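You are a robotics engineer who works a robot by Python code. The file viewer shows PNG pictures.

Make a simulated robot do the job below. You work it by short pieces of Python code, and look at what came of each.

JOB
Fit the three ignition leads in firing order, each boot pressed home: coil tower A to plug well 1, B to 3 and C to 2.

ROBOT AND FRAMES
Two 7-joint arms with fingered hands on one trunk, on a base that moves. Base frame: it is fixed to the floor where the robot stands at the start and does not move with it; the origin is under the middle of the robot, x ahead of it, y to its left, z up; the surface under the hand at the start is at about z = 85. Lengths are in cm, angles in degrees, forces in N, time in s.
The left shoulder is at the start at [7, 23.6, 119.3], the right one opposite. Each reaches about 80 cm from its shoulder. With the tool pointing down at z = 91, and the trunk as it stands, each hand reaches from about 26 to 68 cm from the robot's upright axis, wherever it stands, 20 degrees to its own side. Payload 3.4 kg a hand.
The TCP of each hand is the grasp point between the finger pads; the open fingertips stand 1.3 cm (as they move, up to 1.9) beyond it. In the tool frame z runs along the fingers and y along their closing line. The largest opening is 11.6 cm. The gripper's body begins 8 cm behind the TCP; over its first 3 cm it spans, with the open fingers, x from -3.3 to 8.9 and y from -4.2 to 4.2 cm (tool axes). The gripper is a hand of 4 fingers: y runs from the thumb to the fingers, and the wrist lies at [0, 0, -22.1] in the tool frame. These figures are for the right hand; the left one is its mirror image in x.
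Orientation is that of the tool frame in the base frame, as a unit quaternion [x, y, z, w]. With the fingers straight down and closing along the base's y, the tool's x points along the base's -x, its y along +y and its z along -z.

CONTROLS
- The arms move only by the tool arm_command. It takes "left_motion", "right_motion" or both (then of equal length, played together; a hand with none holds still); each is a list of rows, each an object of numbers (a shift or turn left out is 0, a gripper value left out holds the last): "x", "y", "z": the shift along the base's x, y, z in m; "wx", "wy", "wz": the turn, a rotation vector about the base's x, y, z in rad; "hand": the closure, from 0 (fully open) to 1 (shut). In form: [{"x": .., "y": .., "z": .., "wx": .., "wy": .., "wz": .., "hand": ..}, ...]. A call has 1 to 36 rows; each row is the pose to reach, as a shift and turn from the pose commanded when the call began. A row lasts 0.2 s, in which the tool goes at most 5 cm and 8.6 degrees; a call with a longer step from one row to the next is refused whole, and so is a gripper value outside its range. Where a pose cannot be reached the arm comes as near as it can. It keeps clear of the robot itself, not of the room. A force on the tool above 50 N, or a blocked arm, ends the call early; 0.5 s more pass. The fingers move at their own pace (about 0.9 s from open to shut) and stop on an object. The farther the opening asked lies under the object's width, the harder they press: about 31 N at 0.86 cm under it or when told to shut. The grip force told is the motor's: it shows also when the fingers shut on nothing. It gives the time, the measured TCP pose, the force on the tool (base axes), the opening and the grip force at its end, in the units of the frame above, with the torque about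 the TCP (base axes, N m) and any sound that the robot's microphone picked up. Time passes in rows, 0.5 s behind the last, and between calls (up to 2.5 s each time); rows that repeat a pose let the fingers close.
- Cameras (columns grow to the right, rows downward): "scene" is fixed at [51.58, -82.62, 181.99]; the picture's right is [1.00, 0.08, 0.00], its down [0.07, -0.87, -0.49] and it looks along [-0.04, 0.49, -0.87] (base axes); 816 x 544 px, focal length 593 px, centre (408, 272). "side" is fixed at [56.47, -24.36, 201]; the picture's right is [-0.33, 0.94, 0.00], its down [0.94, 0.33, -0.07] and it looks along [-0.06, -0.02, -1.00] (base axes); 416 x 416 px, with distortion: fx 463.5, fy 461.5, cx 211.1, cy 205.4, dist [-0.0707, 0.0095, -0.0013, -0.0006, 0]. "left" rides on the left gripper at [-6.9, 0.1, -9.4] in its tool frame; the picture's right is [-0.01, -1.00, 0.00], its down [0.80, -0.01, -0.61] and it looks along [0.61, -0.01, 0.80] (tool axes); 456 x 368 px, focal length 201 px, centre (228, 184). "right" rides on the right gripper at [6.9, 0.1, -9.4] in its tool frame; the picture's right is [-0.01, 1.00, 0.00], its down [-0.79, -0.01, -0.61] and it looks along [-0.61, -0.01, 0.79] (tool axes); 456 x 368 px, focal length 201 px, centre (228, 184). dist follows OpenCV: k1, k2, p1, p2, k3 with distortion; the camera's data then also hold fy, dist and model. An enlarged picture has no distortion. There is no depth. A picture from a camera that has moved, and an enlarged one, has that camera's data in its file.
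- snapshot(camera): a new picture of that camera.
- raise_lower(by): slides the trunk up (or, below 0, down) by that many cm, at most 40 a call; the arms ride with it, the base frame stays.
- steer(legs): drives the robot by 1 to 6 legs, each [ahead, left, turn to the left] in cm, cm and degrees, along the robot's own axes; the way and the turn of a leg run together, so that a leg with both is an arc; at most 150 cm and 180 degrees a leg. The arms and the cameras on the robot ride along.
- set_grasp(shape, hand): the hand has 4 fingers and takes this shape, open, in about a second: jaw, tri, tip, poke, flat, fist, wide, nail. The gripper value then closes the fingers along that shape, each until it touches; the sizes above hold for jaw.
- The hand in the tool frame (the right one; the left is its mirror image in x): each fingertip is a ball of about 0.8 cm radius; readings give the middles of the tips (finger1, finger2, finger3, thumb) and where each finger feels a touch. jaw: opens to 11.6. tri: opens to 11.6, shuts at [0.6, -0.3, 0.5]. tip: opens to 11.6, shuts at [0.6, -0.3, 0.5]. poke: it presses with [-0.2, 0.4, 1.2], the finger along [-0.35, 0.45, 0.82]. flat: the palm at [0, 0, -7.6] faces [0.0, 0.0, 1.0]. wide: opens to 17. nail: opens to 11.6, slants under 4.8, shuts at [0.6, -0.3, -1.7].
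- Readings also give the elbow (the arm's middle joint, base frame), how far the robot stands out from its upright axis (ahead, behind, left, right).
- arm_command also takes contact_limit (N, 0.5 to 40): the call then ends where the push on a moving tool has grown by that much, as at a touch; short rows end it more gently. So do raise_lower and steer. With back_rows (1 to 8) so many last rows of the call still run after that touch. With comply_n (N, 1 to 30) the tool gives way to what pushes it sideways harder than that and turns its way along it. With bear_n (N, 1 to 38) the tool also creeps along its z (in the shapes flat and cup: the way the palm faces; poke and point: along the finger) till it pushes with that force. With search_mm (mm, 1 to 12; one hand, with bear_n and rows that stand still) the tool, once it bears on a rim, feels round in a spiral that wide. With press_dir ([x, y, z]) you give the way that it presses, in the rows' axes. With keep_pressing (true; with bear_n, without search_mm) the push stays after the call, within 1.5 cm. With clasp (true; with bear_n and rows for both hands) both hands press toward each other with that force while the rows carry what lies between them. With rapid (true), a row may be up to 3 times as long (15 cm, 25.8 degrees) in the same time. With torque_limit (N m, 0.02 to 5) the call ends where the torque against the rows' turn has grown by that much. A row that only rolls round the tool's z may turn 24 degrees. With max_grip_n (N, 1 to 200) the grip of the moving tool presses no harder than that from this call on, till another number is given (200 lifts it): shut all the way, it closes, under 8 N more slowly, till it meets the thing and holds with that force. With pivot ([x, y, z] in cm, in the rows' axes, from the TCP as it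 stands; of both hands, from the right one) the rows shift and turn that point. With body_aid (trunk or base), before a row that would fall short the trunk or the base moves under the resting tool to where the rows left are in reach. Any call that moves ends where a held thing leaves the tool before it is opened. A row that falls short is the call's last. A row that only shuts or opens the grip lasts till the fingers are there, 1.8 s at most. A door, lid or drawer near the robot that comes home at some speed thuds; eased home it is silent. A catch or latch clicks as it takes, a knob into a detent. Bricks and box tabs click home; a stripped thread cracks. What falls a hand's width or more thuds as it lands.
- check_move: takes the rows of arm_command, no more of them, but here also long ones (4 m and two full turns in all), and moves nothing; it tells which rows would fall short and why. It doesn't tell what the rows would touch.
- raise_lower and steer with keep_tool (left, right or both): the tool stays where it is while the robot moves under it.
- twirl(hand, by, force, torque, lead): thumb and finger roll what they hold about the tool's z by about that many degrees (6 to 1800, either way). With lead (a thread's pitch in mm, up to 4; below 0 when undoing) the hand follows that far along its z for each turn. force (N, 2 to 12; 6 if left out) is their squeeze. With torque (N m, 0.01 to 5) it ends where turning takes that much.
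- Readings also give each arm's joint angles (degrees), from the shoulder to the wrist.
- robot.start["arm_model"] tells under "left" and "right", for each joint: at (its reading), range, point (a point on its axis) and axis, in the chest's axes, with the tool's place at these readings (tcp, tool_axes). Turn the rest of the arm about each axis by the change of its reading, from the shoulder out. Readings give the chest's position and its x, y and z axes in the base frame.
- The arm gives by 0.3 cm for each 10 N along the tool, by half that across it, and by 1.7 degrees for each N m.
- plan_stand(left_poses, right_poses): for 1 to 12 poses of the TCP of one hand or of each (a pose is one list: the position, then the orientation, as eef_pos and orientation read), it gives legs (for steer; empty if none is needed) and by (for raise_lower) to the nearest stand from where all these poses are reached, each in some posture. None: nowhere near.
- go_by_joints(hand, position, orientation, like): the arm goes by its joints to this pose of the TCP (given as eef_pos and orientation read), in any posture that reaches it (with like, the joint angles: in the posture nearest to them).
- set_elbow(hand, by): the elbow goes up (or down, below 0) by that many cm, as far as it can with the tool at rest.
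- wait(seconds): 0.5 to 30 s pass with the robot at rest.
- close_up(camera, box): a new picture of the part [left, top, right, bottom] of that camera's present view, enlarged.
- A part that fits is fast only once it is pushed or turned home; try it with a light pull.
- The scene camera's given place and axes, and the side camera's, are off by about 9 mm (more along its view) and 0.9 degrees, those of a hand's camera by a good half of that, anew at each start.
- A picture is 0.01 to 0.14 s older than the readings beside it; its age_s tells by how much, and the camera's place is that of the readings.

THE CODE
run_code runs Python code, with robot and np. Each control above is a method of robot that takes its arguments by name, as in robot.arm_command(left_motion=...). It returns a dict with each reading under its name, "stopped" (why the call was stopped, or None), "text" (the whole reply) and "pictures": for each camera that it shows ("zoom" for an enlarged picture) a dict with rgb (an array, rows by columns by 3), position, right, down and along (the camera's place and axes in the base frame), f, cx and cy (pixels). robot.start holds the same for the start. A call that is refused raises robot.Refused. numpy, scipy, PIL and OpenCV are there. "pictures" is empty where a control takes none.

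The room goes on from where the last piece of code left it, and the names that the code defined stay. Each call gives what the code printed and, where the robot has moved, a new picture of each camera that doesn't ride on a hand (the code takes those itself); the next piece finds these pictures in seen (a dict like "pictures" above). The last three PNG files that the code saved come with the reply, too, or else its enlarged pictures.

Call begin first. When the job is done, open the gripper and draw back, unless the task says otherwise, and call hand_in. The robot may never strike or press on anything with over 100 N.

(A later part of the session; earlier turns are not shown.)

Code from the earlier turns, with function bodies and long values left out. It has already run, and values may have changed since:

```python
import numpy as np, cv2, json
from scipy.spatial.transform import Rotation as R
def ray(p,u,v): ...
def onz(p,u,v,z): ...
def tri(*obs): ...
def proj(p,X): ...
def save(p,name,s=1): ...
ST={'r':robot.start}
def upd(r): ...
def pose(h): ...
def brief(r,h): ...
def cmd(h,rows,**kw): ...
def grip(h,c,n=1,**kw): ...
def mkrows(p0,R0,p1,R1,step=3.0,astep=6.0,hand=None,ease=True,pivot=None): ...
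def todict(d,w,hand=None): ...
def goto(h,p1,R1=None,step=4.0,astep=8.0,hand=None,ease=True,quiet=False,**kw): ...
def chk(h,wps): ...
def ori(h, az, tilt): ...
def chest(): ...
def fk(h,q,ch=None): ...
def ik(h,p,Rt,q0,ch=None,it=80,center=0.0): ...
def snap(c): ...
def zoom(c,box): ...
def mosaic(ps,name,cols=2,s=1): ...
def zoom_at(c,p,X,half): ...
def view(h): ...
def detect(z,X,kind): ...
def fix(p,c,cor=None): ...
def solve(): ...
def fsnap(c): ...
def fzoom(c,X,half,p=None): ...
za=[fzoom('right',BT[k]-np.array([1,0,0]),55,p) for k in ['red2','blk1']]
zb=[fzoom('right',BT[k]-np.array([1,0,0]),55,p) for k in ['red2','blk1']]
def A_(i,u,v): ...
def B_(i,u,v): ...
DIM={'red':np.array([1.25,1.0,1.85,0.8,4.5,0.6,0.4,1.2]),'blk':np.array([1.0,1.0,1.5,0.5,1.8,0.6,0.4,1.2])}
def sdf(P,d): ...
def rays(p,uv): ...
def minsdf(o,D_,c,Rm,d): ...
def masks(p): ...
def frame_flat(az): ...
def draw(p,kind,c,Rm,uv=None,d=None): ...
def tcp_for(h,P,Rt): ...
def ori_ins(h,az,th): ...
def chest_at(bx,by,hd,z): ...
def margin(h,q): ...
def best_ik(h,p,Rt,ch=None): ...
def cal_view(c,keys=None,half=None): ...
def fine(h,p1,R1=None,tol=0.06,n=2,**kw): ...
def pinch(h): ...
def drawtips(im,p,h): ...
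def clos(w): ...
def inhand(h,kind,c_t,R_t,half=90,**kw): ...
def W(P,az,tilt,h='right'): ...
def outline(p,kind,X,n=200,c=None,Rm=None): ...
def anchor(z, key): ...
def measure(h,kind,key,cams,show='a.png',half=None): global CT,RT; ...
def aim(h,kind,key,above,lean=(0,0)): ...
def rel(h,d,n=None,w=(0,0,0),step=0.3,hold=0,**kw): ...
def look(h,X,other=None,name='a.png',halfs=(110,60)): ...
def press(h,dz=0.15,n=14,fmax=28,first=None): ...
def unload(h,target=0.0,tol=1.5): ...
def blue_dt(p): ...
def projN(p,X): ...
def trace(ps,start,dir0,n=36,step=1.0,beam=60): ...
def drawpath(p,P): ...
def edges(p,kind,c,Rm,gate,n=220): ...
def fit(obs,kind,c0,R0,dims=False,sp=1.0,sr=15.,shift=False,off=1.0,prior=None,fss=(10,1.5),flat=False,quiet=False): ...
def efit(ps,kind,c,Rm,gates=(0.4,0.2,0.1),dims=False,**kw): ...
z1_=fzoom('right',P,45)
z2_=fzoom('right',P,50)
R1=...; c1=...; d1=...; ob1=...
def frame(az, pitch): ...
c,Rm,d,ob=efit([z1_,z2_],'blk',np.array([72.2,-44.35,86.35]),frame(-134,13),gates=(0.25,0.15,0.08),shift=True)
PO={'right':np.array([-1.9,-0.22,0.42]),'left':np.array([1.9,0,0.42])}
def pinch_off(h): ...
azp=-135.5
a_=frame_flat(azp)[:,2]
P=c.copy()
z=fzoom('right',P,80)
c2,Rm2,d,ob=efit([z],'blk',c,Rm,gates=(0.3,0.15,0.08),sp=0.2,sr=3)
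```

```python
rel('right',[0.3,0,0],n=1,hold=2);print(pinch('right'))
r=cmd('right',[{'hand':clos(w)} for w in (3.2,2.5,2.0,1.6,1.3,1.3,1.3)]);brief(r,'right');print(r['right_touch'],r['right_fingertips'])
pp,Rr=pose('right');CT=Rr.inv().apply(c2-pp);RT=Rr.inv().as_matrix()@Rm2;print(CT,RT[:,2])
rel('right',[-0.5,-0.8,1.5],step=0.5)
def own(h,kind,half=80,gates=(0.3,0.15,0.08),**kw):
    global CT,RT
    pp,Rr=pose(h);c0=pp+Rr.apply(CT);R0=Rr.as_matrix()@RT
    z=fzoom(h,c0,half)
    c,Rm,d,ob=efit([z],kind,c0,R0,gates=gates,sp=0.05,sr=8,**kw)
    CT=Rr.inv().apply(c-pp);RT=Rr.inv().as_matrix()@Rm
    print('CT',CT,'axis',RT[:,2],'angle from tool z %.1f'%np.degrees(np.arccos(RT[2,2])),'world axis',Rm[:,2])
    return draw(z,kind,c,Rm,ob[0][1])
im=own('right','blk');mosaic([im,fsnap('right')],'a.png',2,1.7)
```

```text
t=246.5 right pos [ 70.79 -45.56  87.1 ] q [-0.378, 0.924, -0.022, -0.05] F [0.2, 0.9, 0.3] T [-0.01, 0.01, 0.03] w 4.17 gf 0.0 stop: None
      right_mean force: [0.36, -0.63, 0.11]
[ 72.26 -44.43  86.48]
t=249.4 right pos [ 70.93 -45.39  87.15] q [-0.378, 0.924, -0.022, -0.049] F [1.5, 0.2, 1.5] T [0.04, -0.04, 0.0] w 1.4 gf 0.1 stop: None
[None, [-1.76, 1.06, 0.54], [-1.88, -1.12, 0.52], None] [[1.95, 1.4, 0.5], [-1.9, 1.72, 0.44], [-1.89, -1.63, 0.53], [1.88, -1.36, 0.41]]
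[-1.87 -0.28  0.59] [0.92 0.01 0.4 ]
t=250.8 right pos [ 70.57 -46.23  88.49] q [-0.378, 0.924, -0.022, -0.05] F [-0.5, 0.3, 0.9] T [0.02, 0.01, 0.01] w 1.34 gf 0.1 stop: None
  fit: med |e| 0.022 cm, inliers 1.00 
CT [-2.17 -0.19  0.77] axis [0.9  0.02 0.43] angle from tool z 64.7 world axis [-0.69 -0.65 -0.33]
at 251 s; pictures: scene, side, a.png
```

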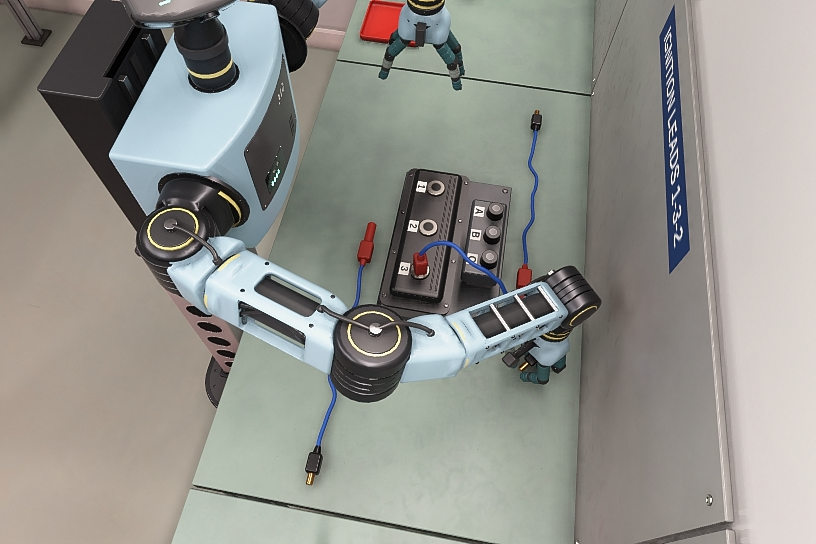

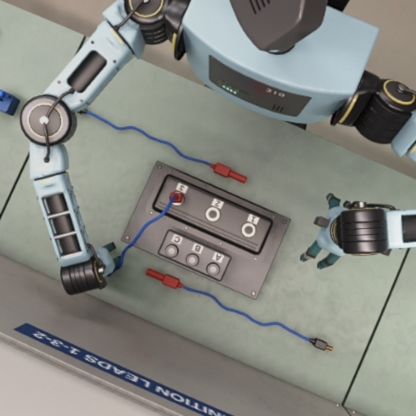

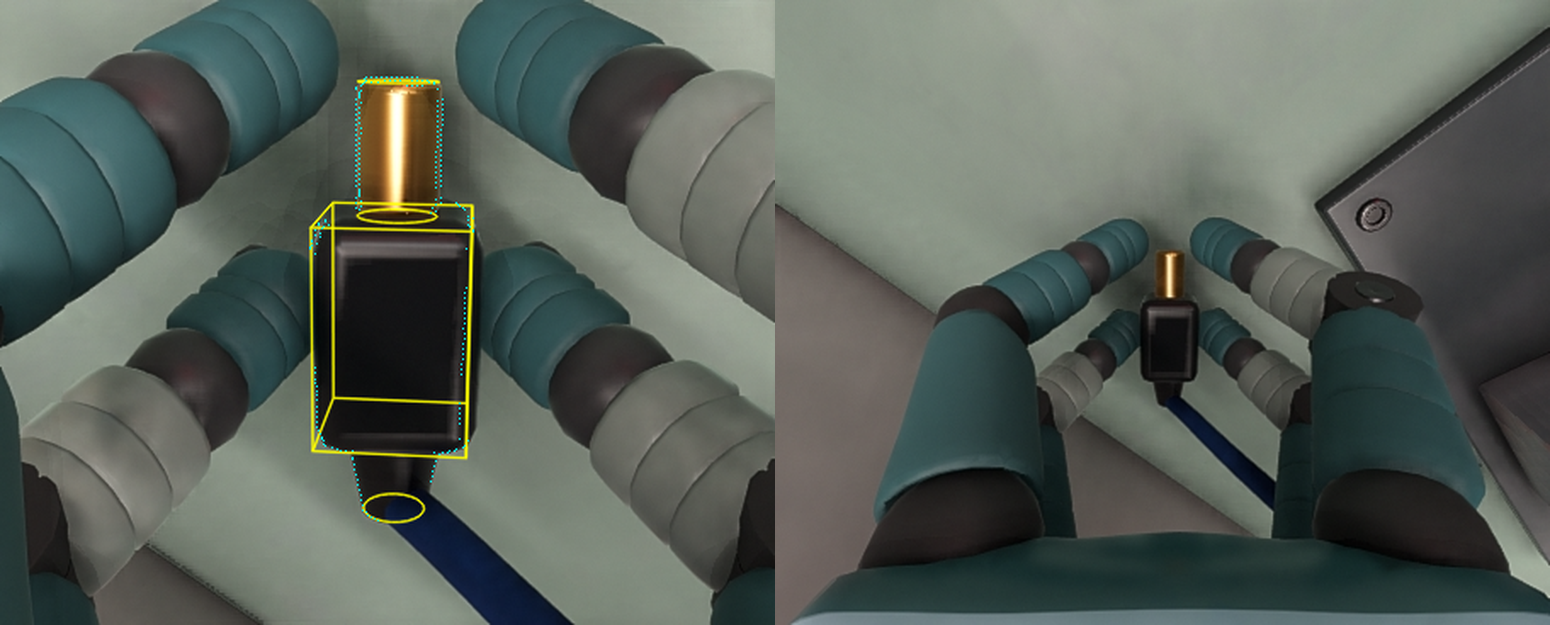

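```python
r=cmd('right',[{'hand':clos(0.95)}]*3);brief(r,'right');print(r['right_touch'],r['right_fingertips'])
r=upd(robot.wait(seconds=1));brief(r,'right');print(r['right_touch'],r['right_fingertips'])
mosaic([fzoom('right',pinch('right'),80),fsnap('right')],'a.png',2,1.7)
```

```text
t=252.3 right pos [ 70.57 -46.22  88.49] q [-0.378, 0.924, -0.022, -0.05] F [0.0, 0.2, -0.3] T [0.0, -0.03, 0.01] w 0.95 gf 0.1 stop: None
[None, [-1.83, 1.04, 0.63], [-1.86, -1.11, 0.6], None] [[1.95, 1.34, 0.49], [-1.92, 1.74, 0.59], [-1.92, -1.73, 0.61], [1.98, -1.26, 0.46]]
t=253.3 right pos [ 70.57 -46.22  88.49] q [-0.378, 0.924, -0.022, -0.05] F [-0.4, -0.5, -0.9] T [-0.01, 0.0, -0.02] w 0.96 gf 0.0 stop: None
[None, [-1.79, 1.07, 0.62], [-1.82, -1.07, 0.64], None] [[1.95, 1.34, 0.49], [-1.92, 1.74, 0.59], [-1.9, -1.62, 0.57], [1.98, -1.26, 0.46]]
at 253 s; pictures: scene, side, a.png
```

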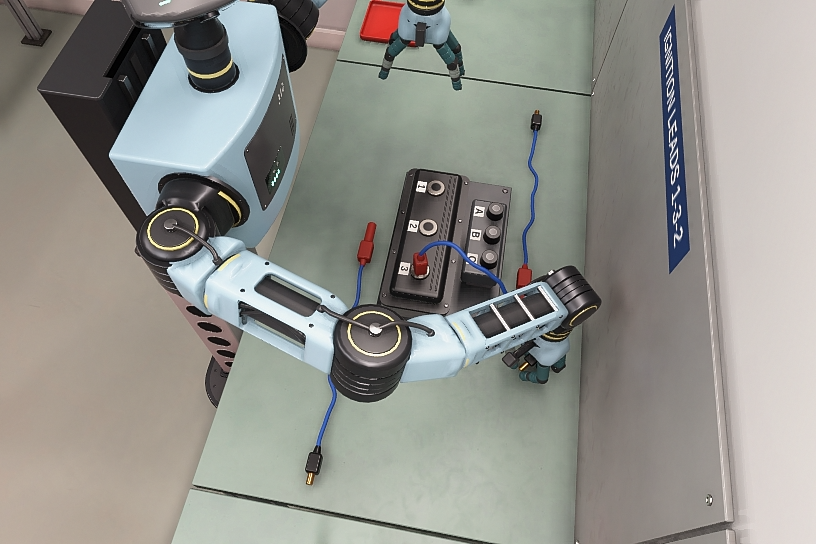

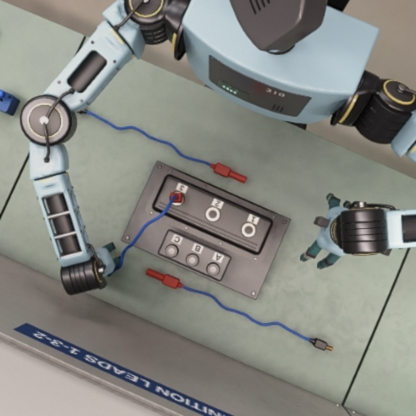

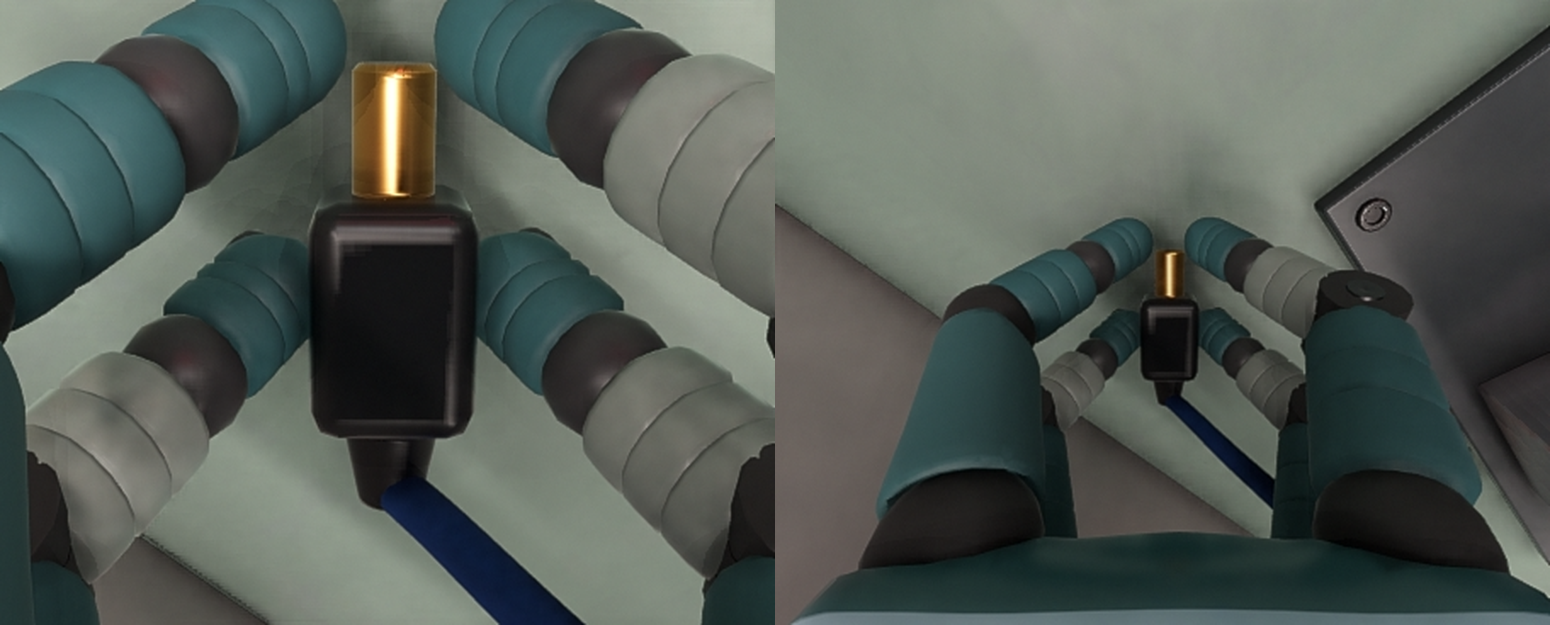

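```python
def gop(h,P,az,tilt,step=2.5,astep=6,**kw):
    # move the pinch point on a straight line, turning about it
    R1=ori(h,az,tilt);return gopR(h,P,R1,step,astep,**kw)
def gopR(h,P,R1,step=2.5,astep=6,off=None,quiet=False,**kw):
    off=pinch_off(h) if off is None else off
    p0,R0=pose(h);P0=p0+R0.apply(off)
    rows=mkrows(P0,R0,P,R1,step,astep);out=[]
    for d,w in rows:out.append((P0+d-(R.from_rotvec(w)*R0).apply(off)-p0,w))
    assert len(out)<=36,len(out)
    hand=kw.pop('hand',None)
    r=cmd(h,[todict(d,w,hand) for d,w in out],**kw)
    if not quiet or r['stopped']:print(f"t={r['time']} pinch",pinch(h),'F',r[h+'_force'],'w',r[h+'_width'],'gf',r[h+'_finger_force'],'aerr %.1f'%np.degrees((pose(h)[1]*R1.inv()).magnitude()),np.round(r[h+'_joint angles']).astype(int),r['stopped'],[l for l in r['text'].split('\n') if l.startswith('heard')] or '')
    return r
gop('right',[71,-48.5,88.5],-60,6)
r=upd(robot.raise_lower(by=-5,keep_tool='right'));brief(r,'right');print(r['chest position'],r['left_eef_pos'])
gop('right',[70,-50,88.5],22,6)
gop('right',[70,-50,87.2],22,24)
mosaic([fzoom('right',pinch('right'),80),fsnap('right')],'a.png',2,1.7)
```

```text
t=257.7 pinch [ 70.85 -48.54  88.45] F [0.5, 0.2, 0.1] w 0.96 gf 0.1 aerr 0.6 [  89   33 -104   71  -92   77    4] None 
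t=259.2 right pos [ 71.62 -50.16  89.12] q [0.863, -0.502, 0.041, 0.027] F [-0.6, -0.7, -0.6] T [-0.03, -0.03, -0.02] w 0.96 gf 0.1 stop: None
[15.6, -23.49, 114.42] [47.88, -1.67, 105.06]
t=263.7 pinch [ 69.98 -50.05  88.51] F [0.4, -0.6, -0.5] w 0.96 gf 0.0 aerr 0.6 [ 92  40 -98  76 -88  77 -80] None 
t=265.2 pinch [ 70.   -50.03  87.17] F [0.8, 0.2, 0.3] w 0.96 gf 0.1 aerr 0.2 [  89   54  -98   96 -100   58  -71] None
at 265 s; pictures: scene, side, a.png
```

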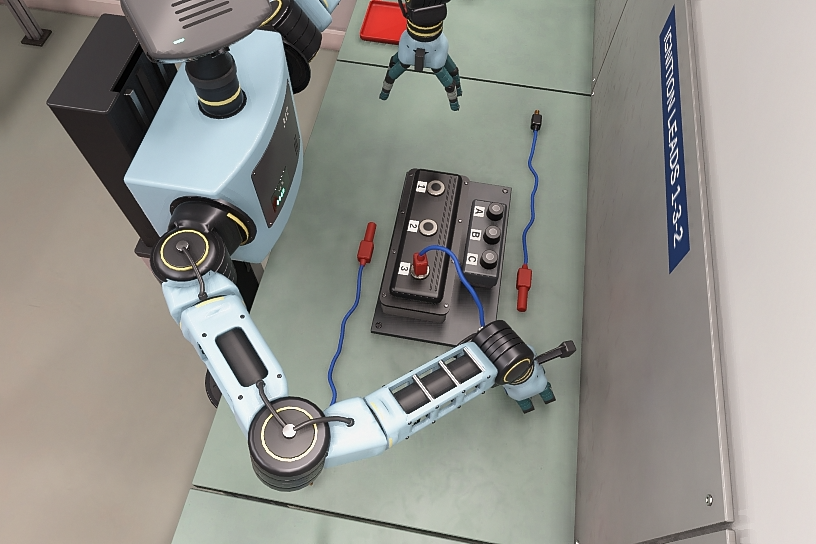

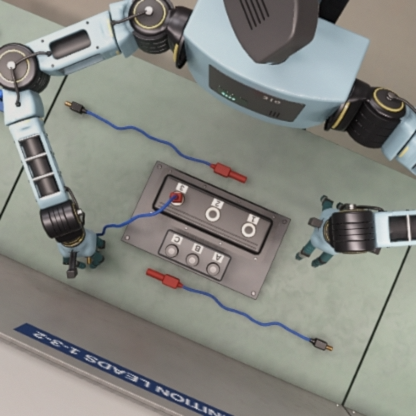

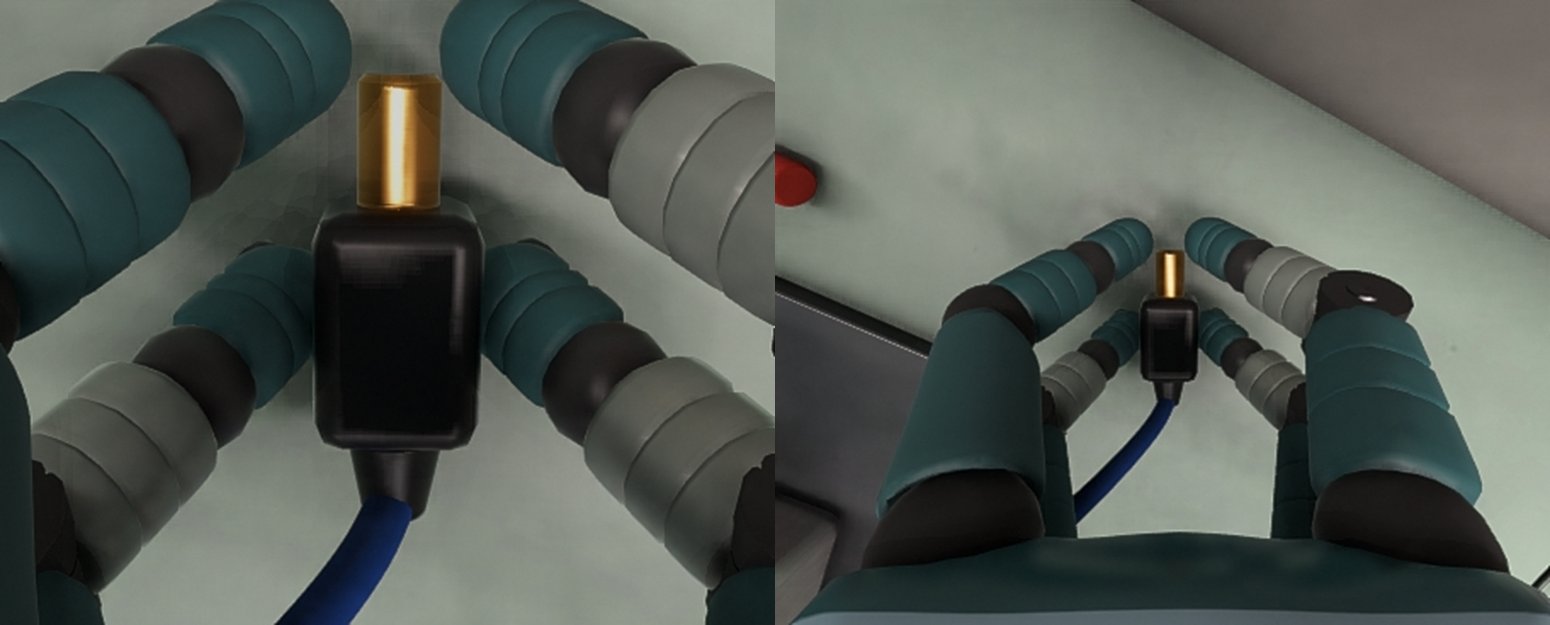

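```python
r=gop('right',[70,-50,86.0],22,24,step=0.25,contact_limit=2.5)
zc=pinch('right')[2];print(zc)
ims=[]
for t in (36,48):
    r=gop('right',[70,-50,max(zc,86.05)],22,t,astep=3)
    ims.append(fzoom('right',pinch('right'),80));print(r['right_touch'])
    if r['stopped'] or abs(r['right_force'][2])>8:break
mosaic(ims,'a.png',2,1.7)
```

```text
t=267.9 pinch [ 70.06 -50.04  86.26] F [0.0, 0.9, 2.7] w 0.96 gf 0.0 aerr 0.2 [  88   54  -98   95 -100   57  -71] None 
86.26088304644423
t=269.5 pinch [ 69.87 -50.11  86.2 ] F [-0.5, 0.7, 4.8] w 0.94 gf 0.0 aerr 0.3 [  84   61  -98  104 -110   44  -66] None 
[None, [-1.82, 1.13, 0.54], [-1.94, -1.09, 0.51], None]
t=271.6 pinch [ 70.02 -49.95  86.34] F [-1.6, -2.4, 7.0] w 0.94 gf 0.2 aerr 0.4 [  82   68 -101  110 -127   30  -53] None 
[None, [-1.88, 1.12, 0.59], [-1.86, -1.12, 0.44], None]
at 272 s; pictures: scene, side, a.png
```

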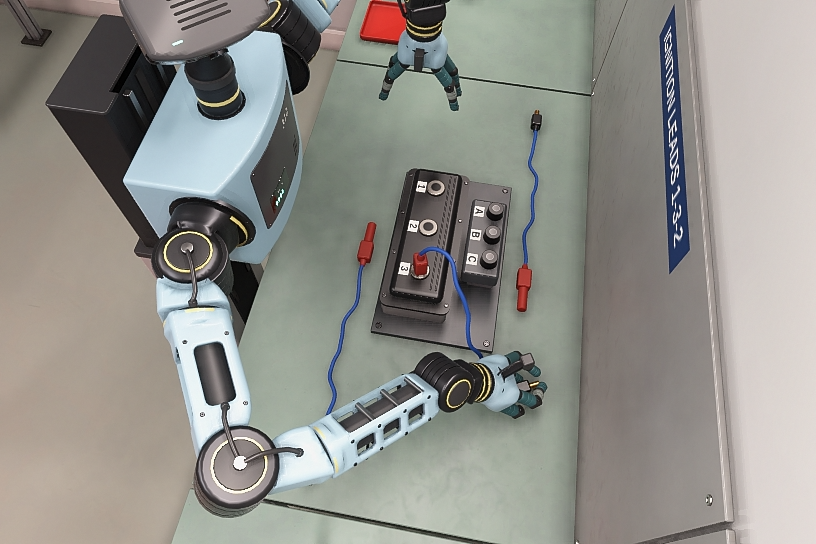

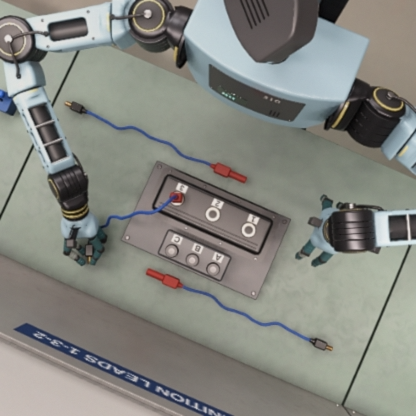

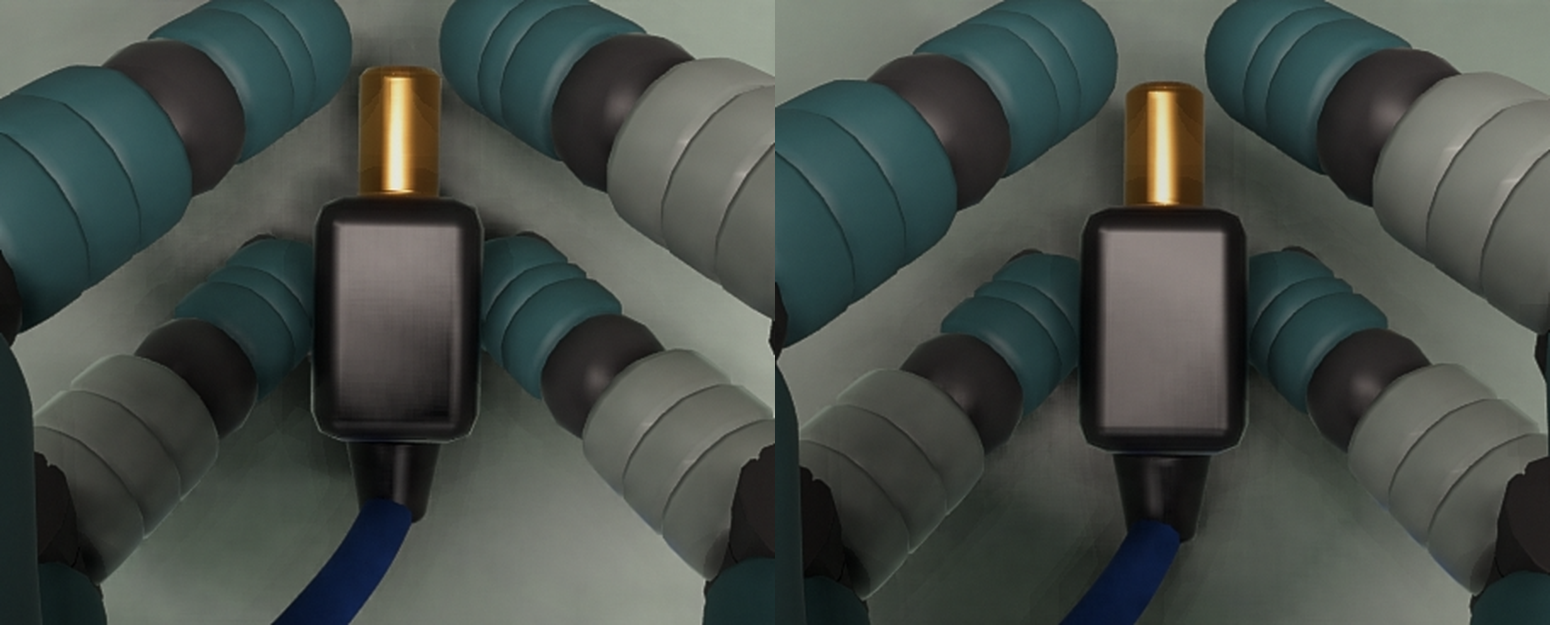

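```python
r=cmd('right',[{'hand':clos(1.55)}]*3);brief(r,'right');print(r['right_touch'],r['right_fingertips'],r['right_mean force'])
ims=[fzoom('right',pinch('right'),80)]
r=gop('right',[70,-50,86.15],22,60,astep=3);print(r['right_touch'])
ims.append(fzoom('right',pinch('right'),80))
mosaic(ims,'a.png',2,1.7)
```

```text
t=273.2 right pos [ 71.03 -49.81  88.08] q [0.899, 0.173, 0.396, -0.079] F [-1.8, -1.0, 2.9] T [-0.06, 0.14, 0.0] w 1.43 gf 0.1 stop: None
[None, [-1.79, 1.03, 0.55], [-1.9, -1.08, 0.47], None] [[1.87, 1.63, 0.52], [-1.94, 1.54, 0.53], [-1.85, -1.54, 0.49], [1.89, -1.68, 0.44]] [-1.36, -0.82, 3.38]
t=275.5 pinch [ 69.89 -49.91  86.2 ] F [0.3, -1.2, 9.4] w 1.5 gf 0.2 aerr 0.5 [  66   72  -90  113 -160   20  -30] None 
[None, [-1.92, 1.04, 0.49], [-1.95, -1.16, 0.5], None]
at 276 s; pictures: scene, side, a.png
```

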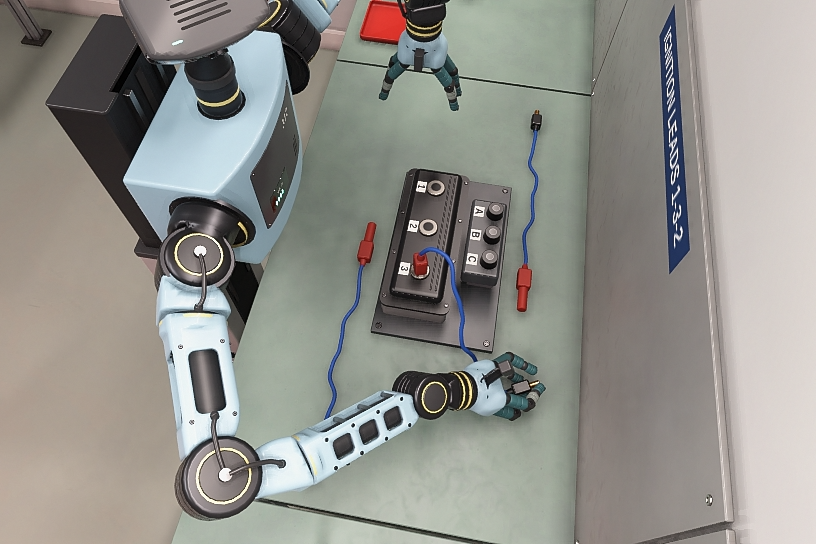

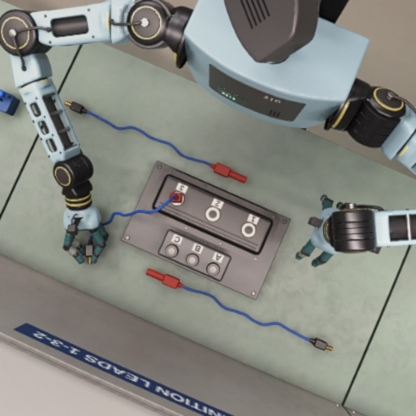

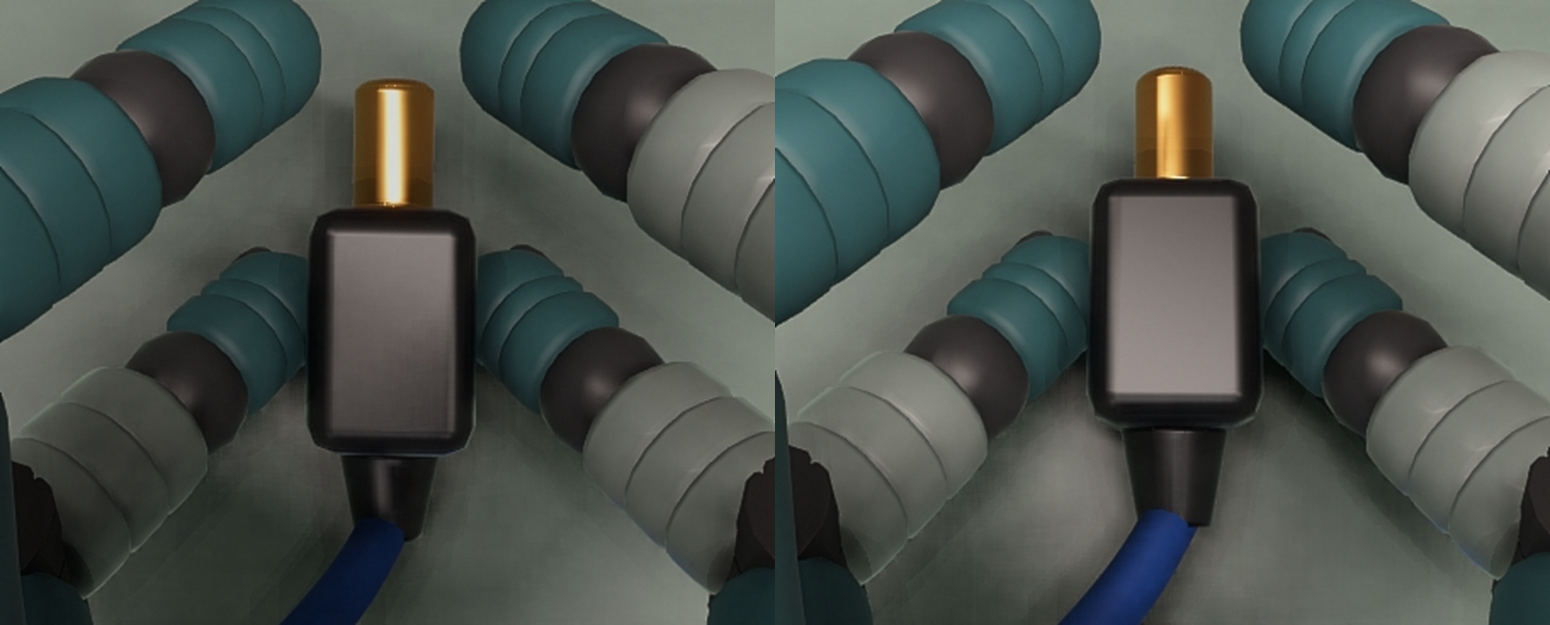

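```python
print(ST['r']['right_ft_torque'])
rel('right',[0,0,0.25],n=2,hold=3)
def RTang(deg,h='right'):
    s=1 if h=='right' else -1;t=np.radians(deg);zb=np.array([s*np.sin(t),0,np.cos(t)]);xb=np.array([0,1.,0]);return np.c_[xb,np.cross(zb,xb),zb]
def ownfit(h,kind,half=80,angs=(25,35,45,55),z=None):
    global CT,RT
    pp,Rr=pose(h);z=z or fzoom(h,pinch(h)+Rr.apply([0.3 if h=='right' else -0.3,0,0.3]),half)
    best=None
    for a in angs:
        c0=pp+Rr.apply(pinch_off(h)+[0,0,0.1]);R0=Rr.as_matrix()@RTang(a,h)
        pr=lambda c,Rm:np.array([(Rm[:,0]@Rr.apply([1,0,0]))/0.003,(Rm[:,0]@Rr.apply([0,0,1]))/0.003])
        c,Rm,d,ob=efit([z],kind,c0,R0,gates=(0.3,0.15,0.08),sp=0.15,sr=10,prior=pr)
        s=minsdf(z['position'],rays(z,edges(z,kind,c,Rm,0.04,n=100000)),c,Rm,DIM[kind]);sc=len(s)
        ct=Rr.inv().apply(c-pp);rt=Rr.inv().as_matrix()@Rm
        print(a,'score',sc,'CT',ct,'angle %.1f'%np.degrees(np.arccos(rt[2,2])))
        if best is None or sc>best[0]:best=(sc,ct,rt,draw(z,kind,c,Rm,ob[0][1]))
    CT,RT=best[1:3];return best[3]
im=ownfit('right','blk',angs=(30,40,50))
mosaic([im,fzoom('scene',pinch('right'),68)],'a.png',2,1.3)
```

```text
[-0.12, 0.21, -0.01]
t=276.6 right pos [ 70.61 -49.91  88.14] q [0.849, 0.164, 0.493, -0.095] F [-1.5, -0.7, 5.6] T [-0.09, 0.18, -0.01] w 1.5 gf 0.0 stop: None
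      right_mean force: [-1.2, -0.83, 6.51]
  fit: med |e| 0.014 cm, inliers 1.00 
30 score 479 CT [-1.99 -0.18  0.41] angle 38.8
  fit: med |e| 0.020 cm, inliers 1.00 
40 score 371 CT [-2.53 -0.09  1.06] angle 52.9
  fit: med |e| 0.014 cm, inliers 1.00 
50 score 475 CT [-2.   -0.19  0.43] angle 39.3
at 277 s; pictures: scene, side
```

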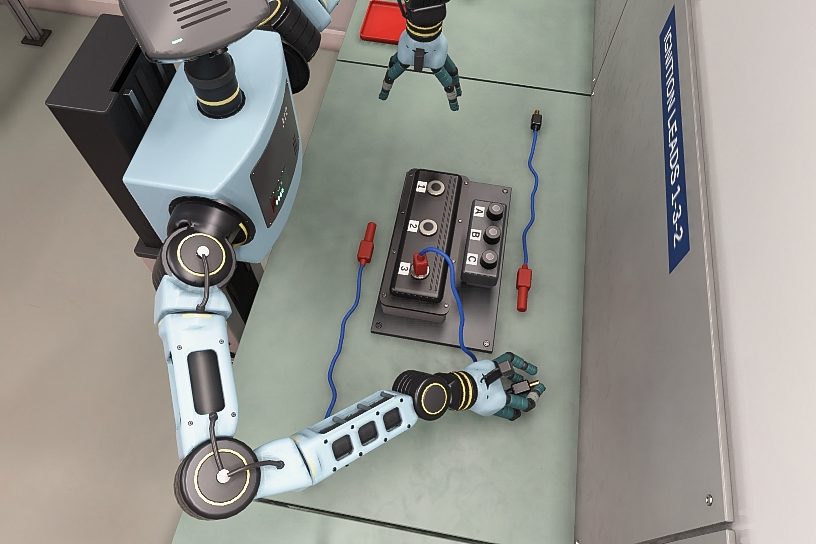

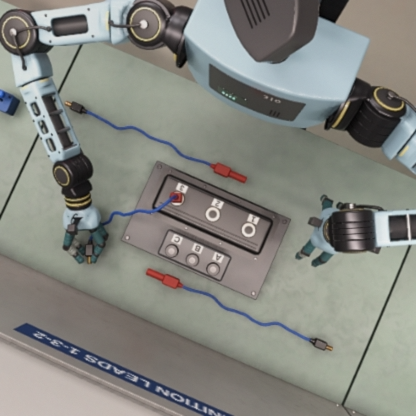

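```python
r=cmd('right',[{'hand':clos(1.9)}]*3);brief(r,'right');print(r['right_touch'],r['right_fingertips'],r['right_mean force'],pinch('right'))
im=ownfit('right','blk',angs=(32,))
mosaic([im,fzoom('scene',pinch('right'),68)],'b.png',2,1.3)
```

```text
t=277.8 right pos [ 70.5  -49.9   88.34] q [0.85, 0.164, 0.492, -0.094] F [0.1, -1.4, 3.5] T [-0.06, 0.12, -0.01] w 1.73 gf 0.1 stop: None
[None, [-1.96, 1.09, 0.46], [-1.9, -1.08, 0.35], None] [[1.84, 1.75, 0.49], [-1.9, 1.65, 0.43], [-1.87, -1.58, 0.47], [1.89, -1.81, 0.49]] [-0.11, -0.58, 4.55] [ 69.88 -49.91  86.48]
  fit: med |e| 0.011 cm, inliers 1.00 
32 score 448 CT [-2.02 -0.11  0.35] angle 41.5
at 278 s; pictures: scene, side
```

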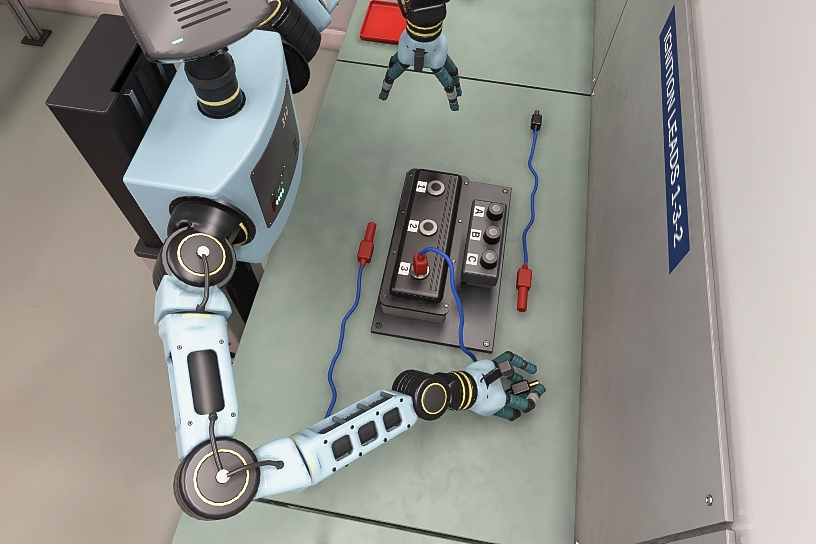

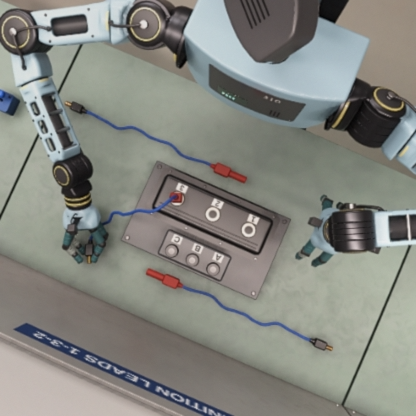

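```python
r=cmd('right',[{'hand':clos(2.6)}]*3);brief(r,'right');print(r.get('right_touch'),r['right_fingertips'],r['right_mean force'],pinch('right'))
z=fzoom('right',pinch('right'),80)
mosaic([z,fzoom('scene',pinch('right'),68)],'b.png',2,1.1)
```

```text
t=279.7 right pos [ 70.51 -49.93  88.35] q [0.85, 0.163, 0.493, -0.095] F [1.6, -0.3, 2.5] T [-0.05, 0.05, -0.03] w 2.48 gf 0.0 stop: None
[None, [-1.79, 1.13, 0.28], [-1.93, -1.06, 0.33], None] [[1.88, 2.08, 0.49], [-1.87, 1.58, 0.26], [-1.89, -1.67, 0.38], [1.87, -2.0, 0.49]] [0.53, -0.09, 2.99] [ 69.89 -49.94  86.49]
at 280 s; pictures: scene, side, b.png
```

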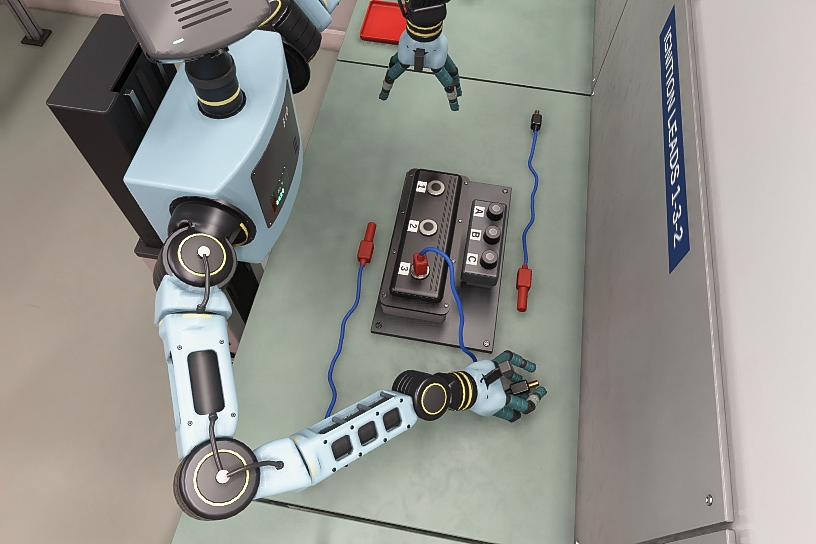

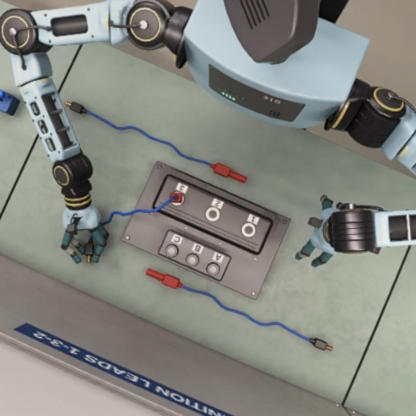

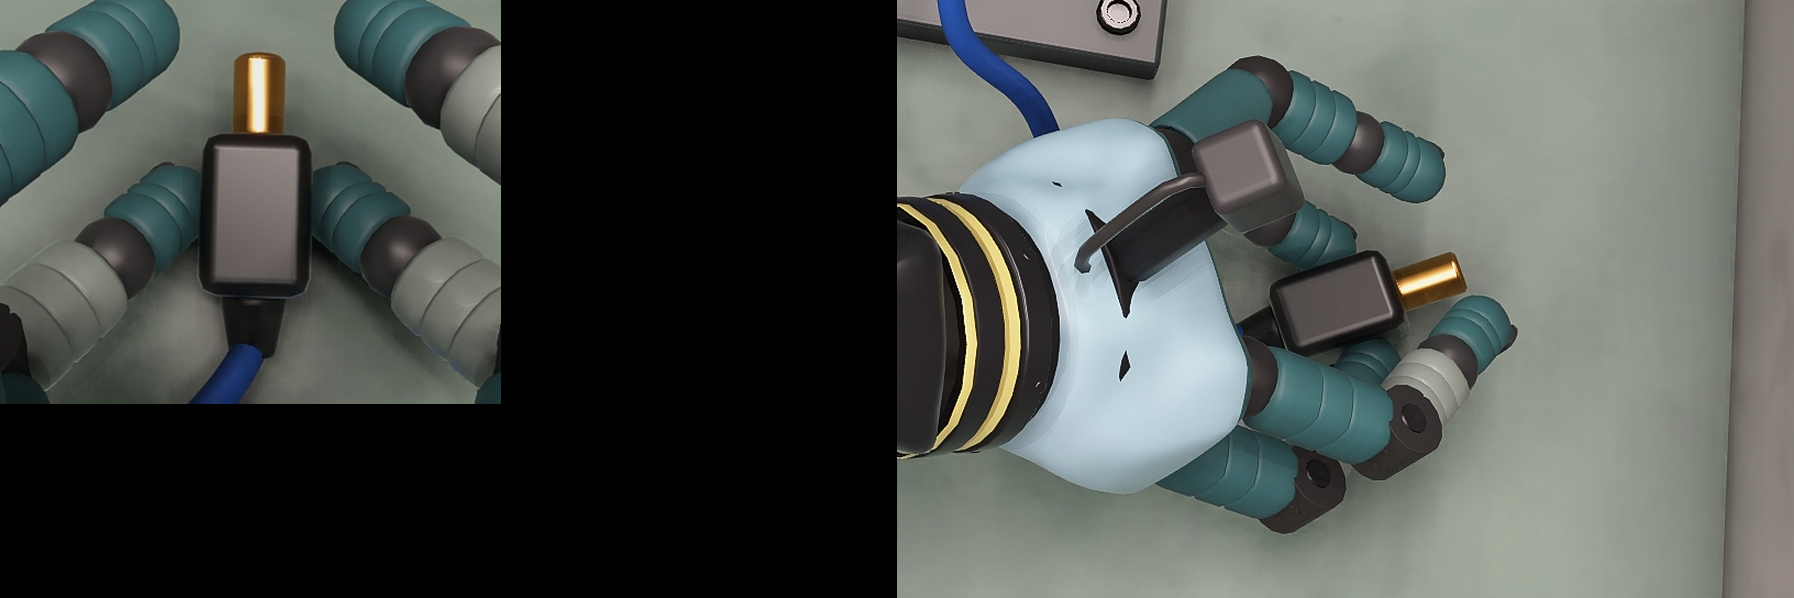

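```python
r=cmd('right',[{'hand':clos(3.3)}]*3);brief(r,'right');print(r.get('right_touch'),r['right_fingertips'],r['right_mean force'],pinch('right'))
z=fzoom('right',pinch('right'),80)
c,Rm,d,ob=efit([z],'blk',np.r_[pinch('right')[:2],86.02],frame_flat(22),gates=(0.4,0.2,0.08),flat=True);print(c,np.degrees(np.arctan2(Rm[1,2],Rm[0,2])))
mosaic([draw(z,'blk',c,Rm,ob[0][1]),fzoom('scene',pinch('right'),68)],'b.png',2,1.1)
```

```text
t=281.6 right pos [ 70.52 -49.98  88.18] q [0.85, 0.163, 0.493, -0.095] F [-0.2, 1.1, 1.0] T [0.03, 0.04, -0.03] w 3.18 gf 0.0 stop: None
None [[1.9, 2.36, 0.52], [-1.93, 2.41, 0.53], [-1.91, -2.51, 0.53], [1.89, -2.52, 0.49]] [0.78, 0.11, 1.28] [ 69.9  -49.99  86.32]
  fit: med |e| 0.029 cm, inliers 1.00 
[ 69.8  -50.08  86.02] 16.508169166855083
at 282 s; pictures: scene, side, b.png
```

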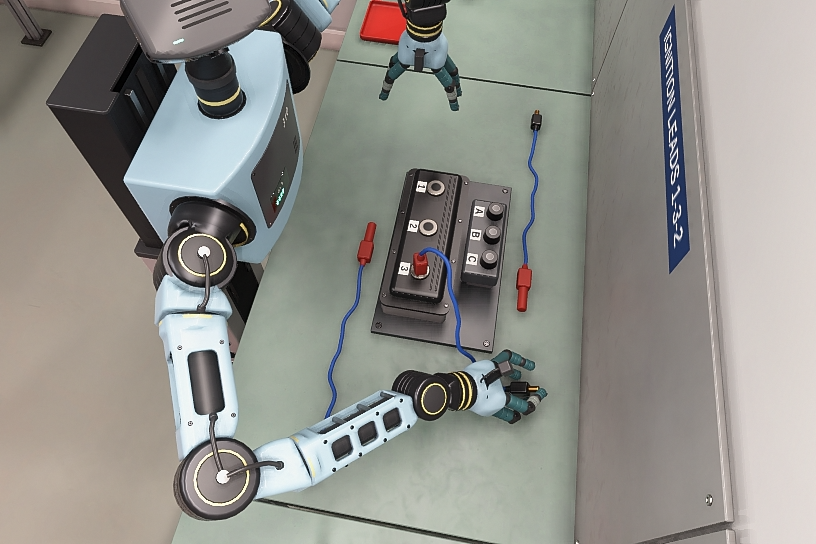

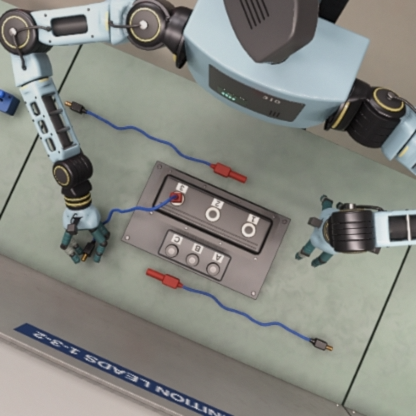

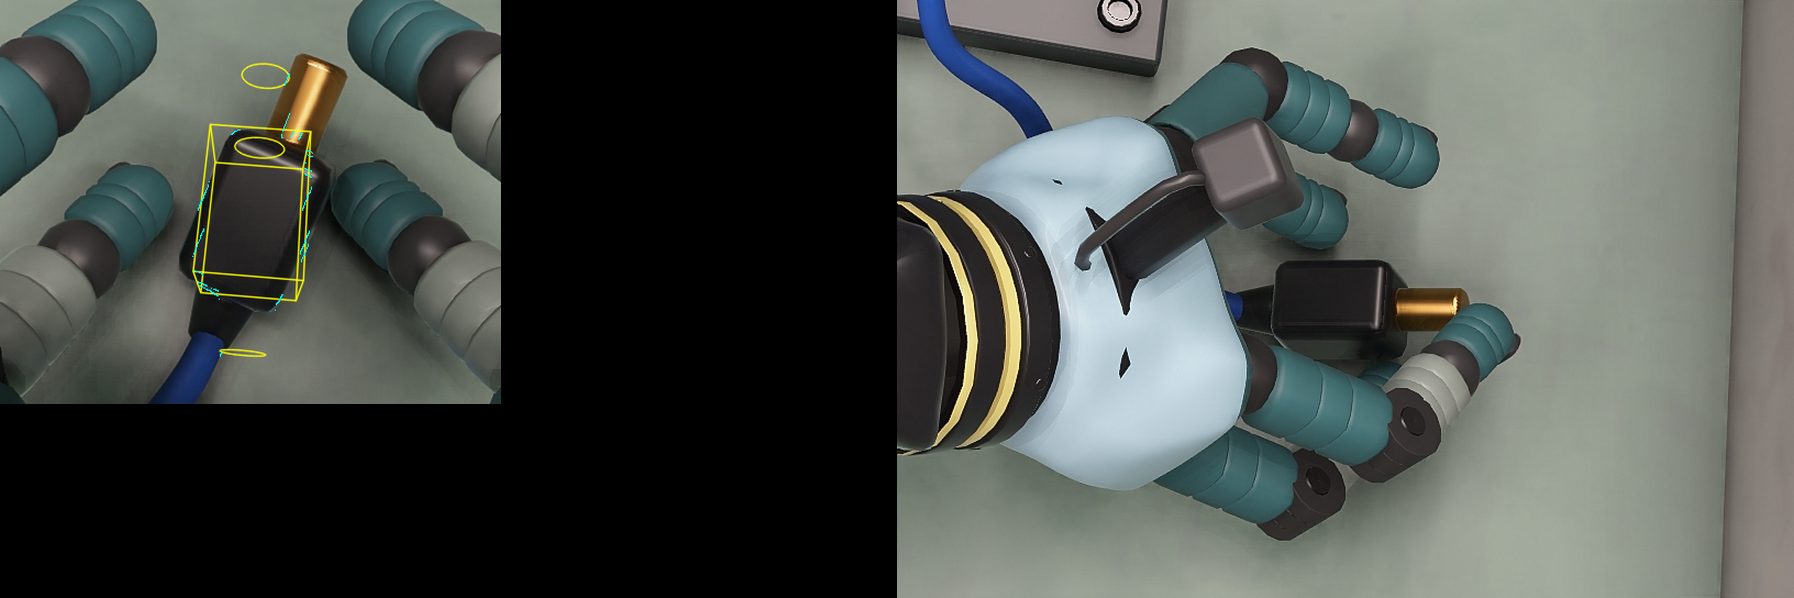

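```python
zs=fzoom('scene',pinch('right'),68)
print(tri((z,320/1.1,62/1.1),(zs,(1467-897)/1.1,309/1.1)),tri((z,208/1.1,338/1.1),(zs,(1240-897)/1.1,306/1.1)))
for az,pt,roll in [(3,-20,0),(3,-20,15),(3,-20,-15)]:
    c,Rm,d,ob=efit([z,zs],'blk',np.array([69.9,-50.1,86.5]),frame(az,pt)@R.from_euler('z',roll,degrees=True).as_matrix(),gates=(0.35,0.2,0.08),shift=True);print(c,Rm[:,2],Rm[:,0])
mosaic([draw(p,'blk',c,Rm,uv) for p,uv in ob],'b.png',2,1.1)
```

```text
(array([ 72.69, -50.34,  87.77]), [0.01, 0.01]) (array([ 67.23, -50.09,  85.53]), [0.03, 0.03])
  fit: med |e| 0.018 cm, inliers 0.98 [-0.    0.   -0.01  0.02]
[ 69.71 -50.13  86.26] [ 0.94 -0.01  0.35] [-0.02  1.    0.09]
  fit: med |e| 0.018 cm, inliers 0.99 [-0.    0.    0.    0.02]
[ 69.73 -50.1   86.22] [0.95 0.01 0.32] [-0.05  0.99  0.11]
  fit: med |e| 0.018 cm, inliers 0.98 [-0.    0.   -0.01  0.01]
[ 69.69 -50.15  86.33] [ 0.93 -0.02  0.37] [-0.01  1.    0.09]
at 282 s; pictures: b.png
```

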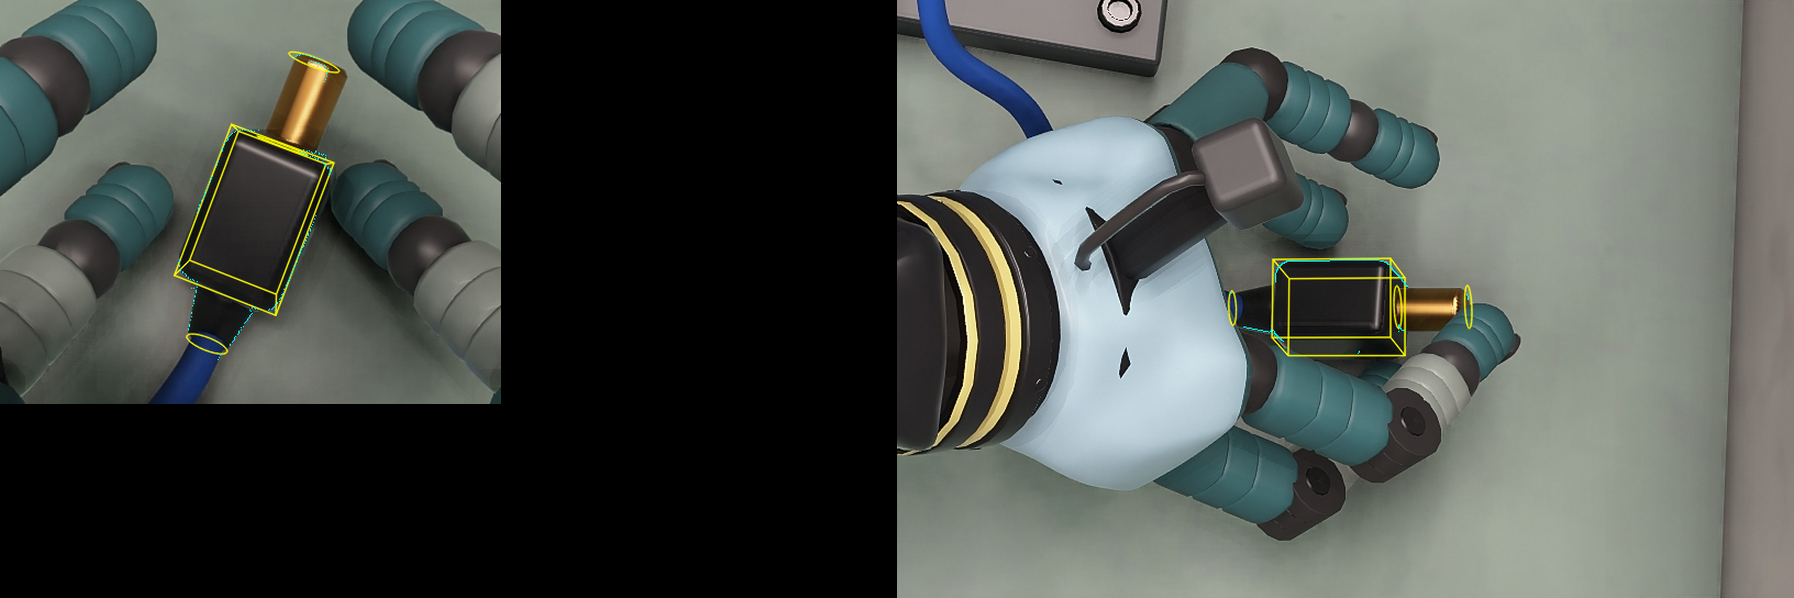

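```python
grip('right',clos(4.0),2)
r=gop('right',[69.8,-50.1,86.3],8,42,astep=3)
z=fzoom('right',pinch('right'),80);zs=fzoom('scene',pinch('right'),68)
mosaic([z,zs],'b.png',2,1.1)
```

```text
t=285.8 pinch [ 69.98 -50.07  86.02] F [-1.3, -0.6, -0.2] w 3.88 gf 0.0 aerr 0.4 [  72   63  -87  111 -135   49  -38] None
at 286 s; pictures: scene, side, b.png
```

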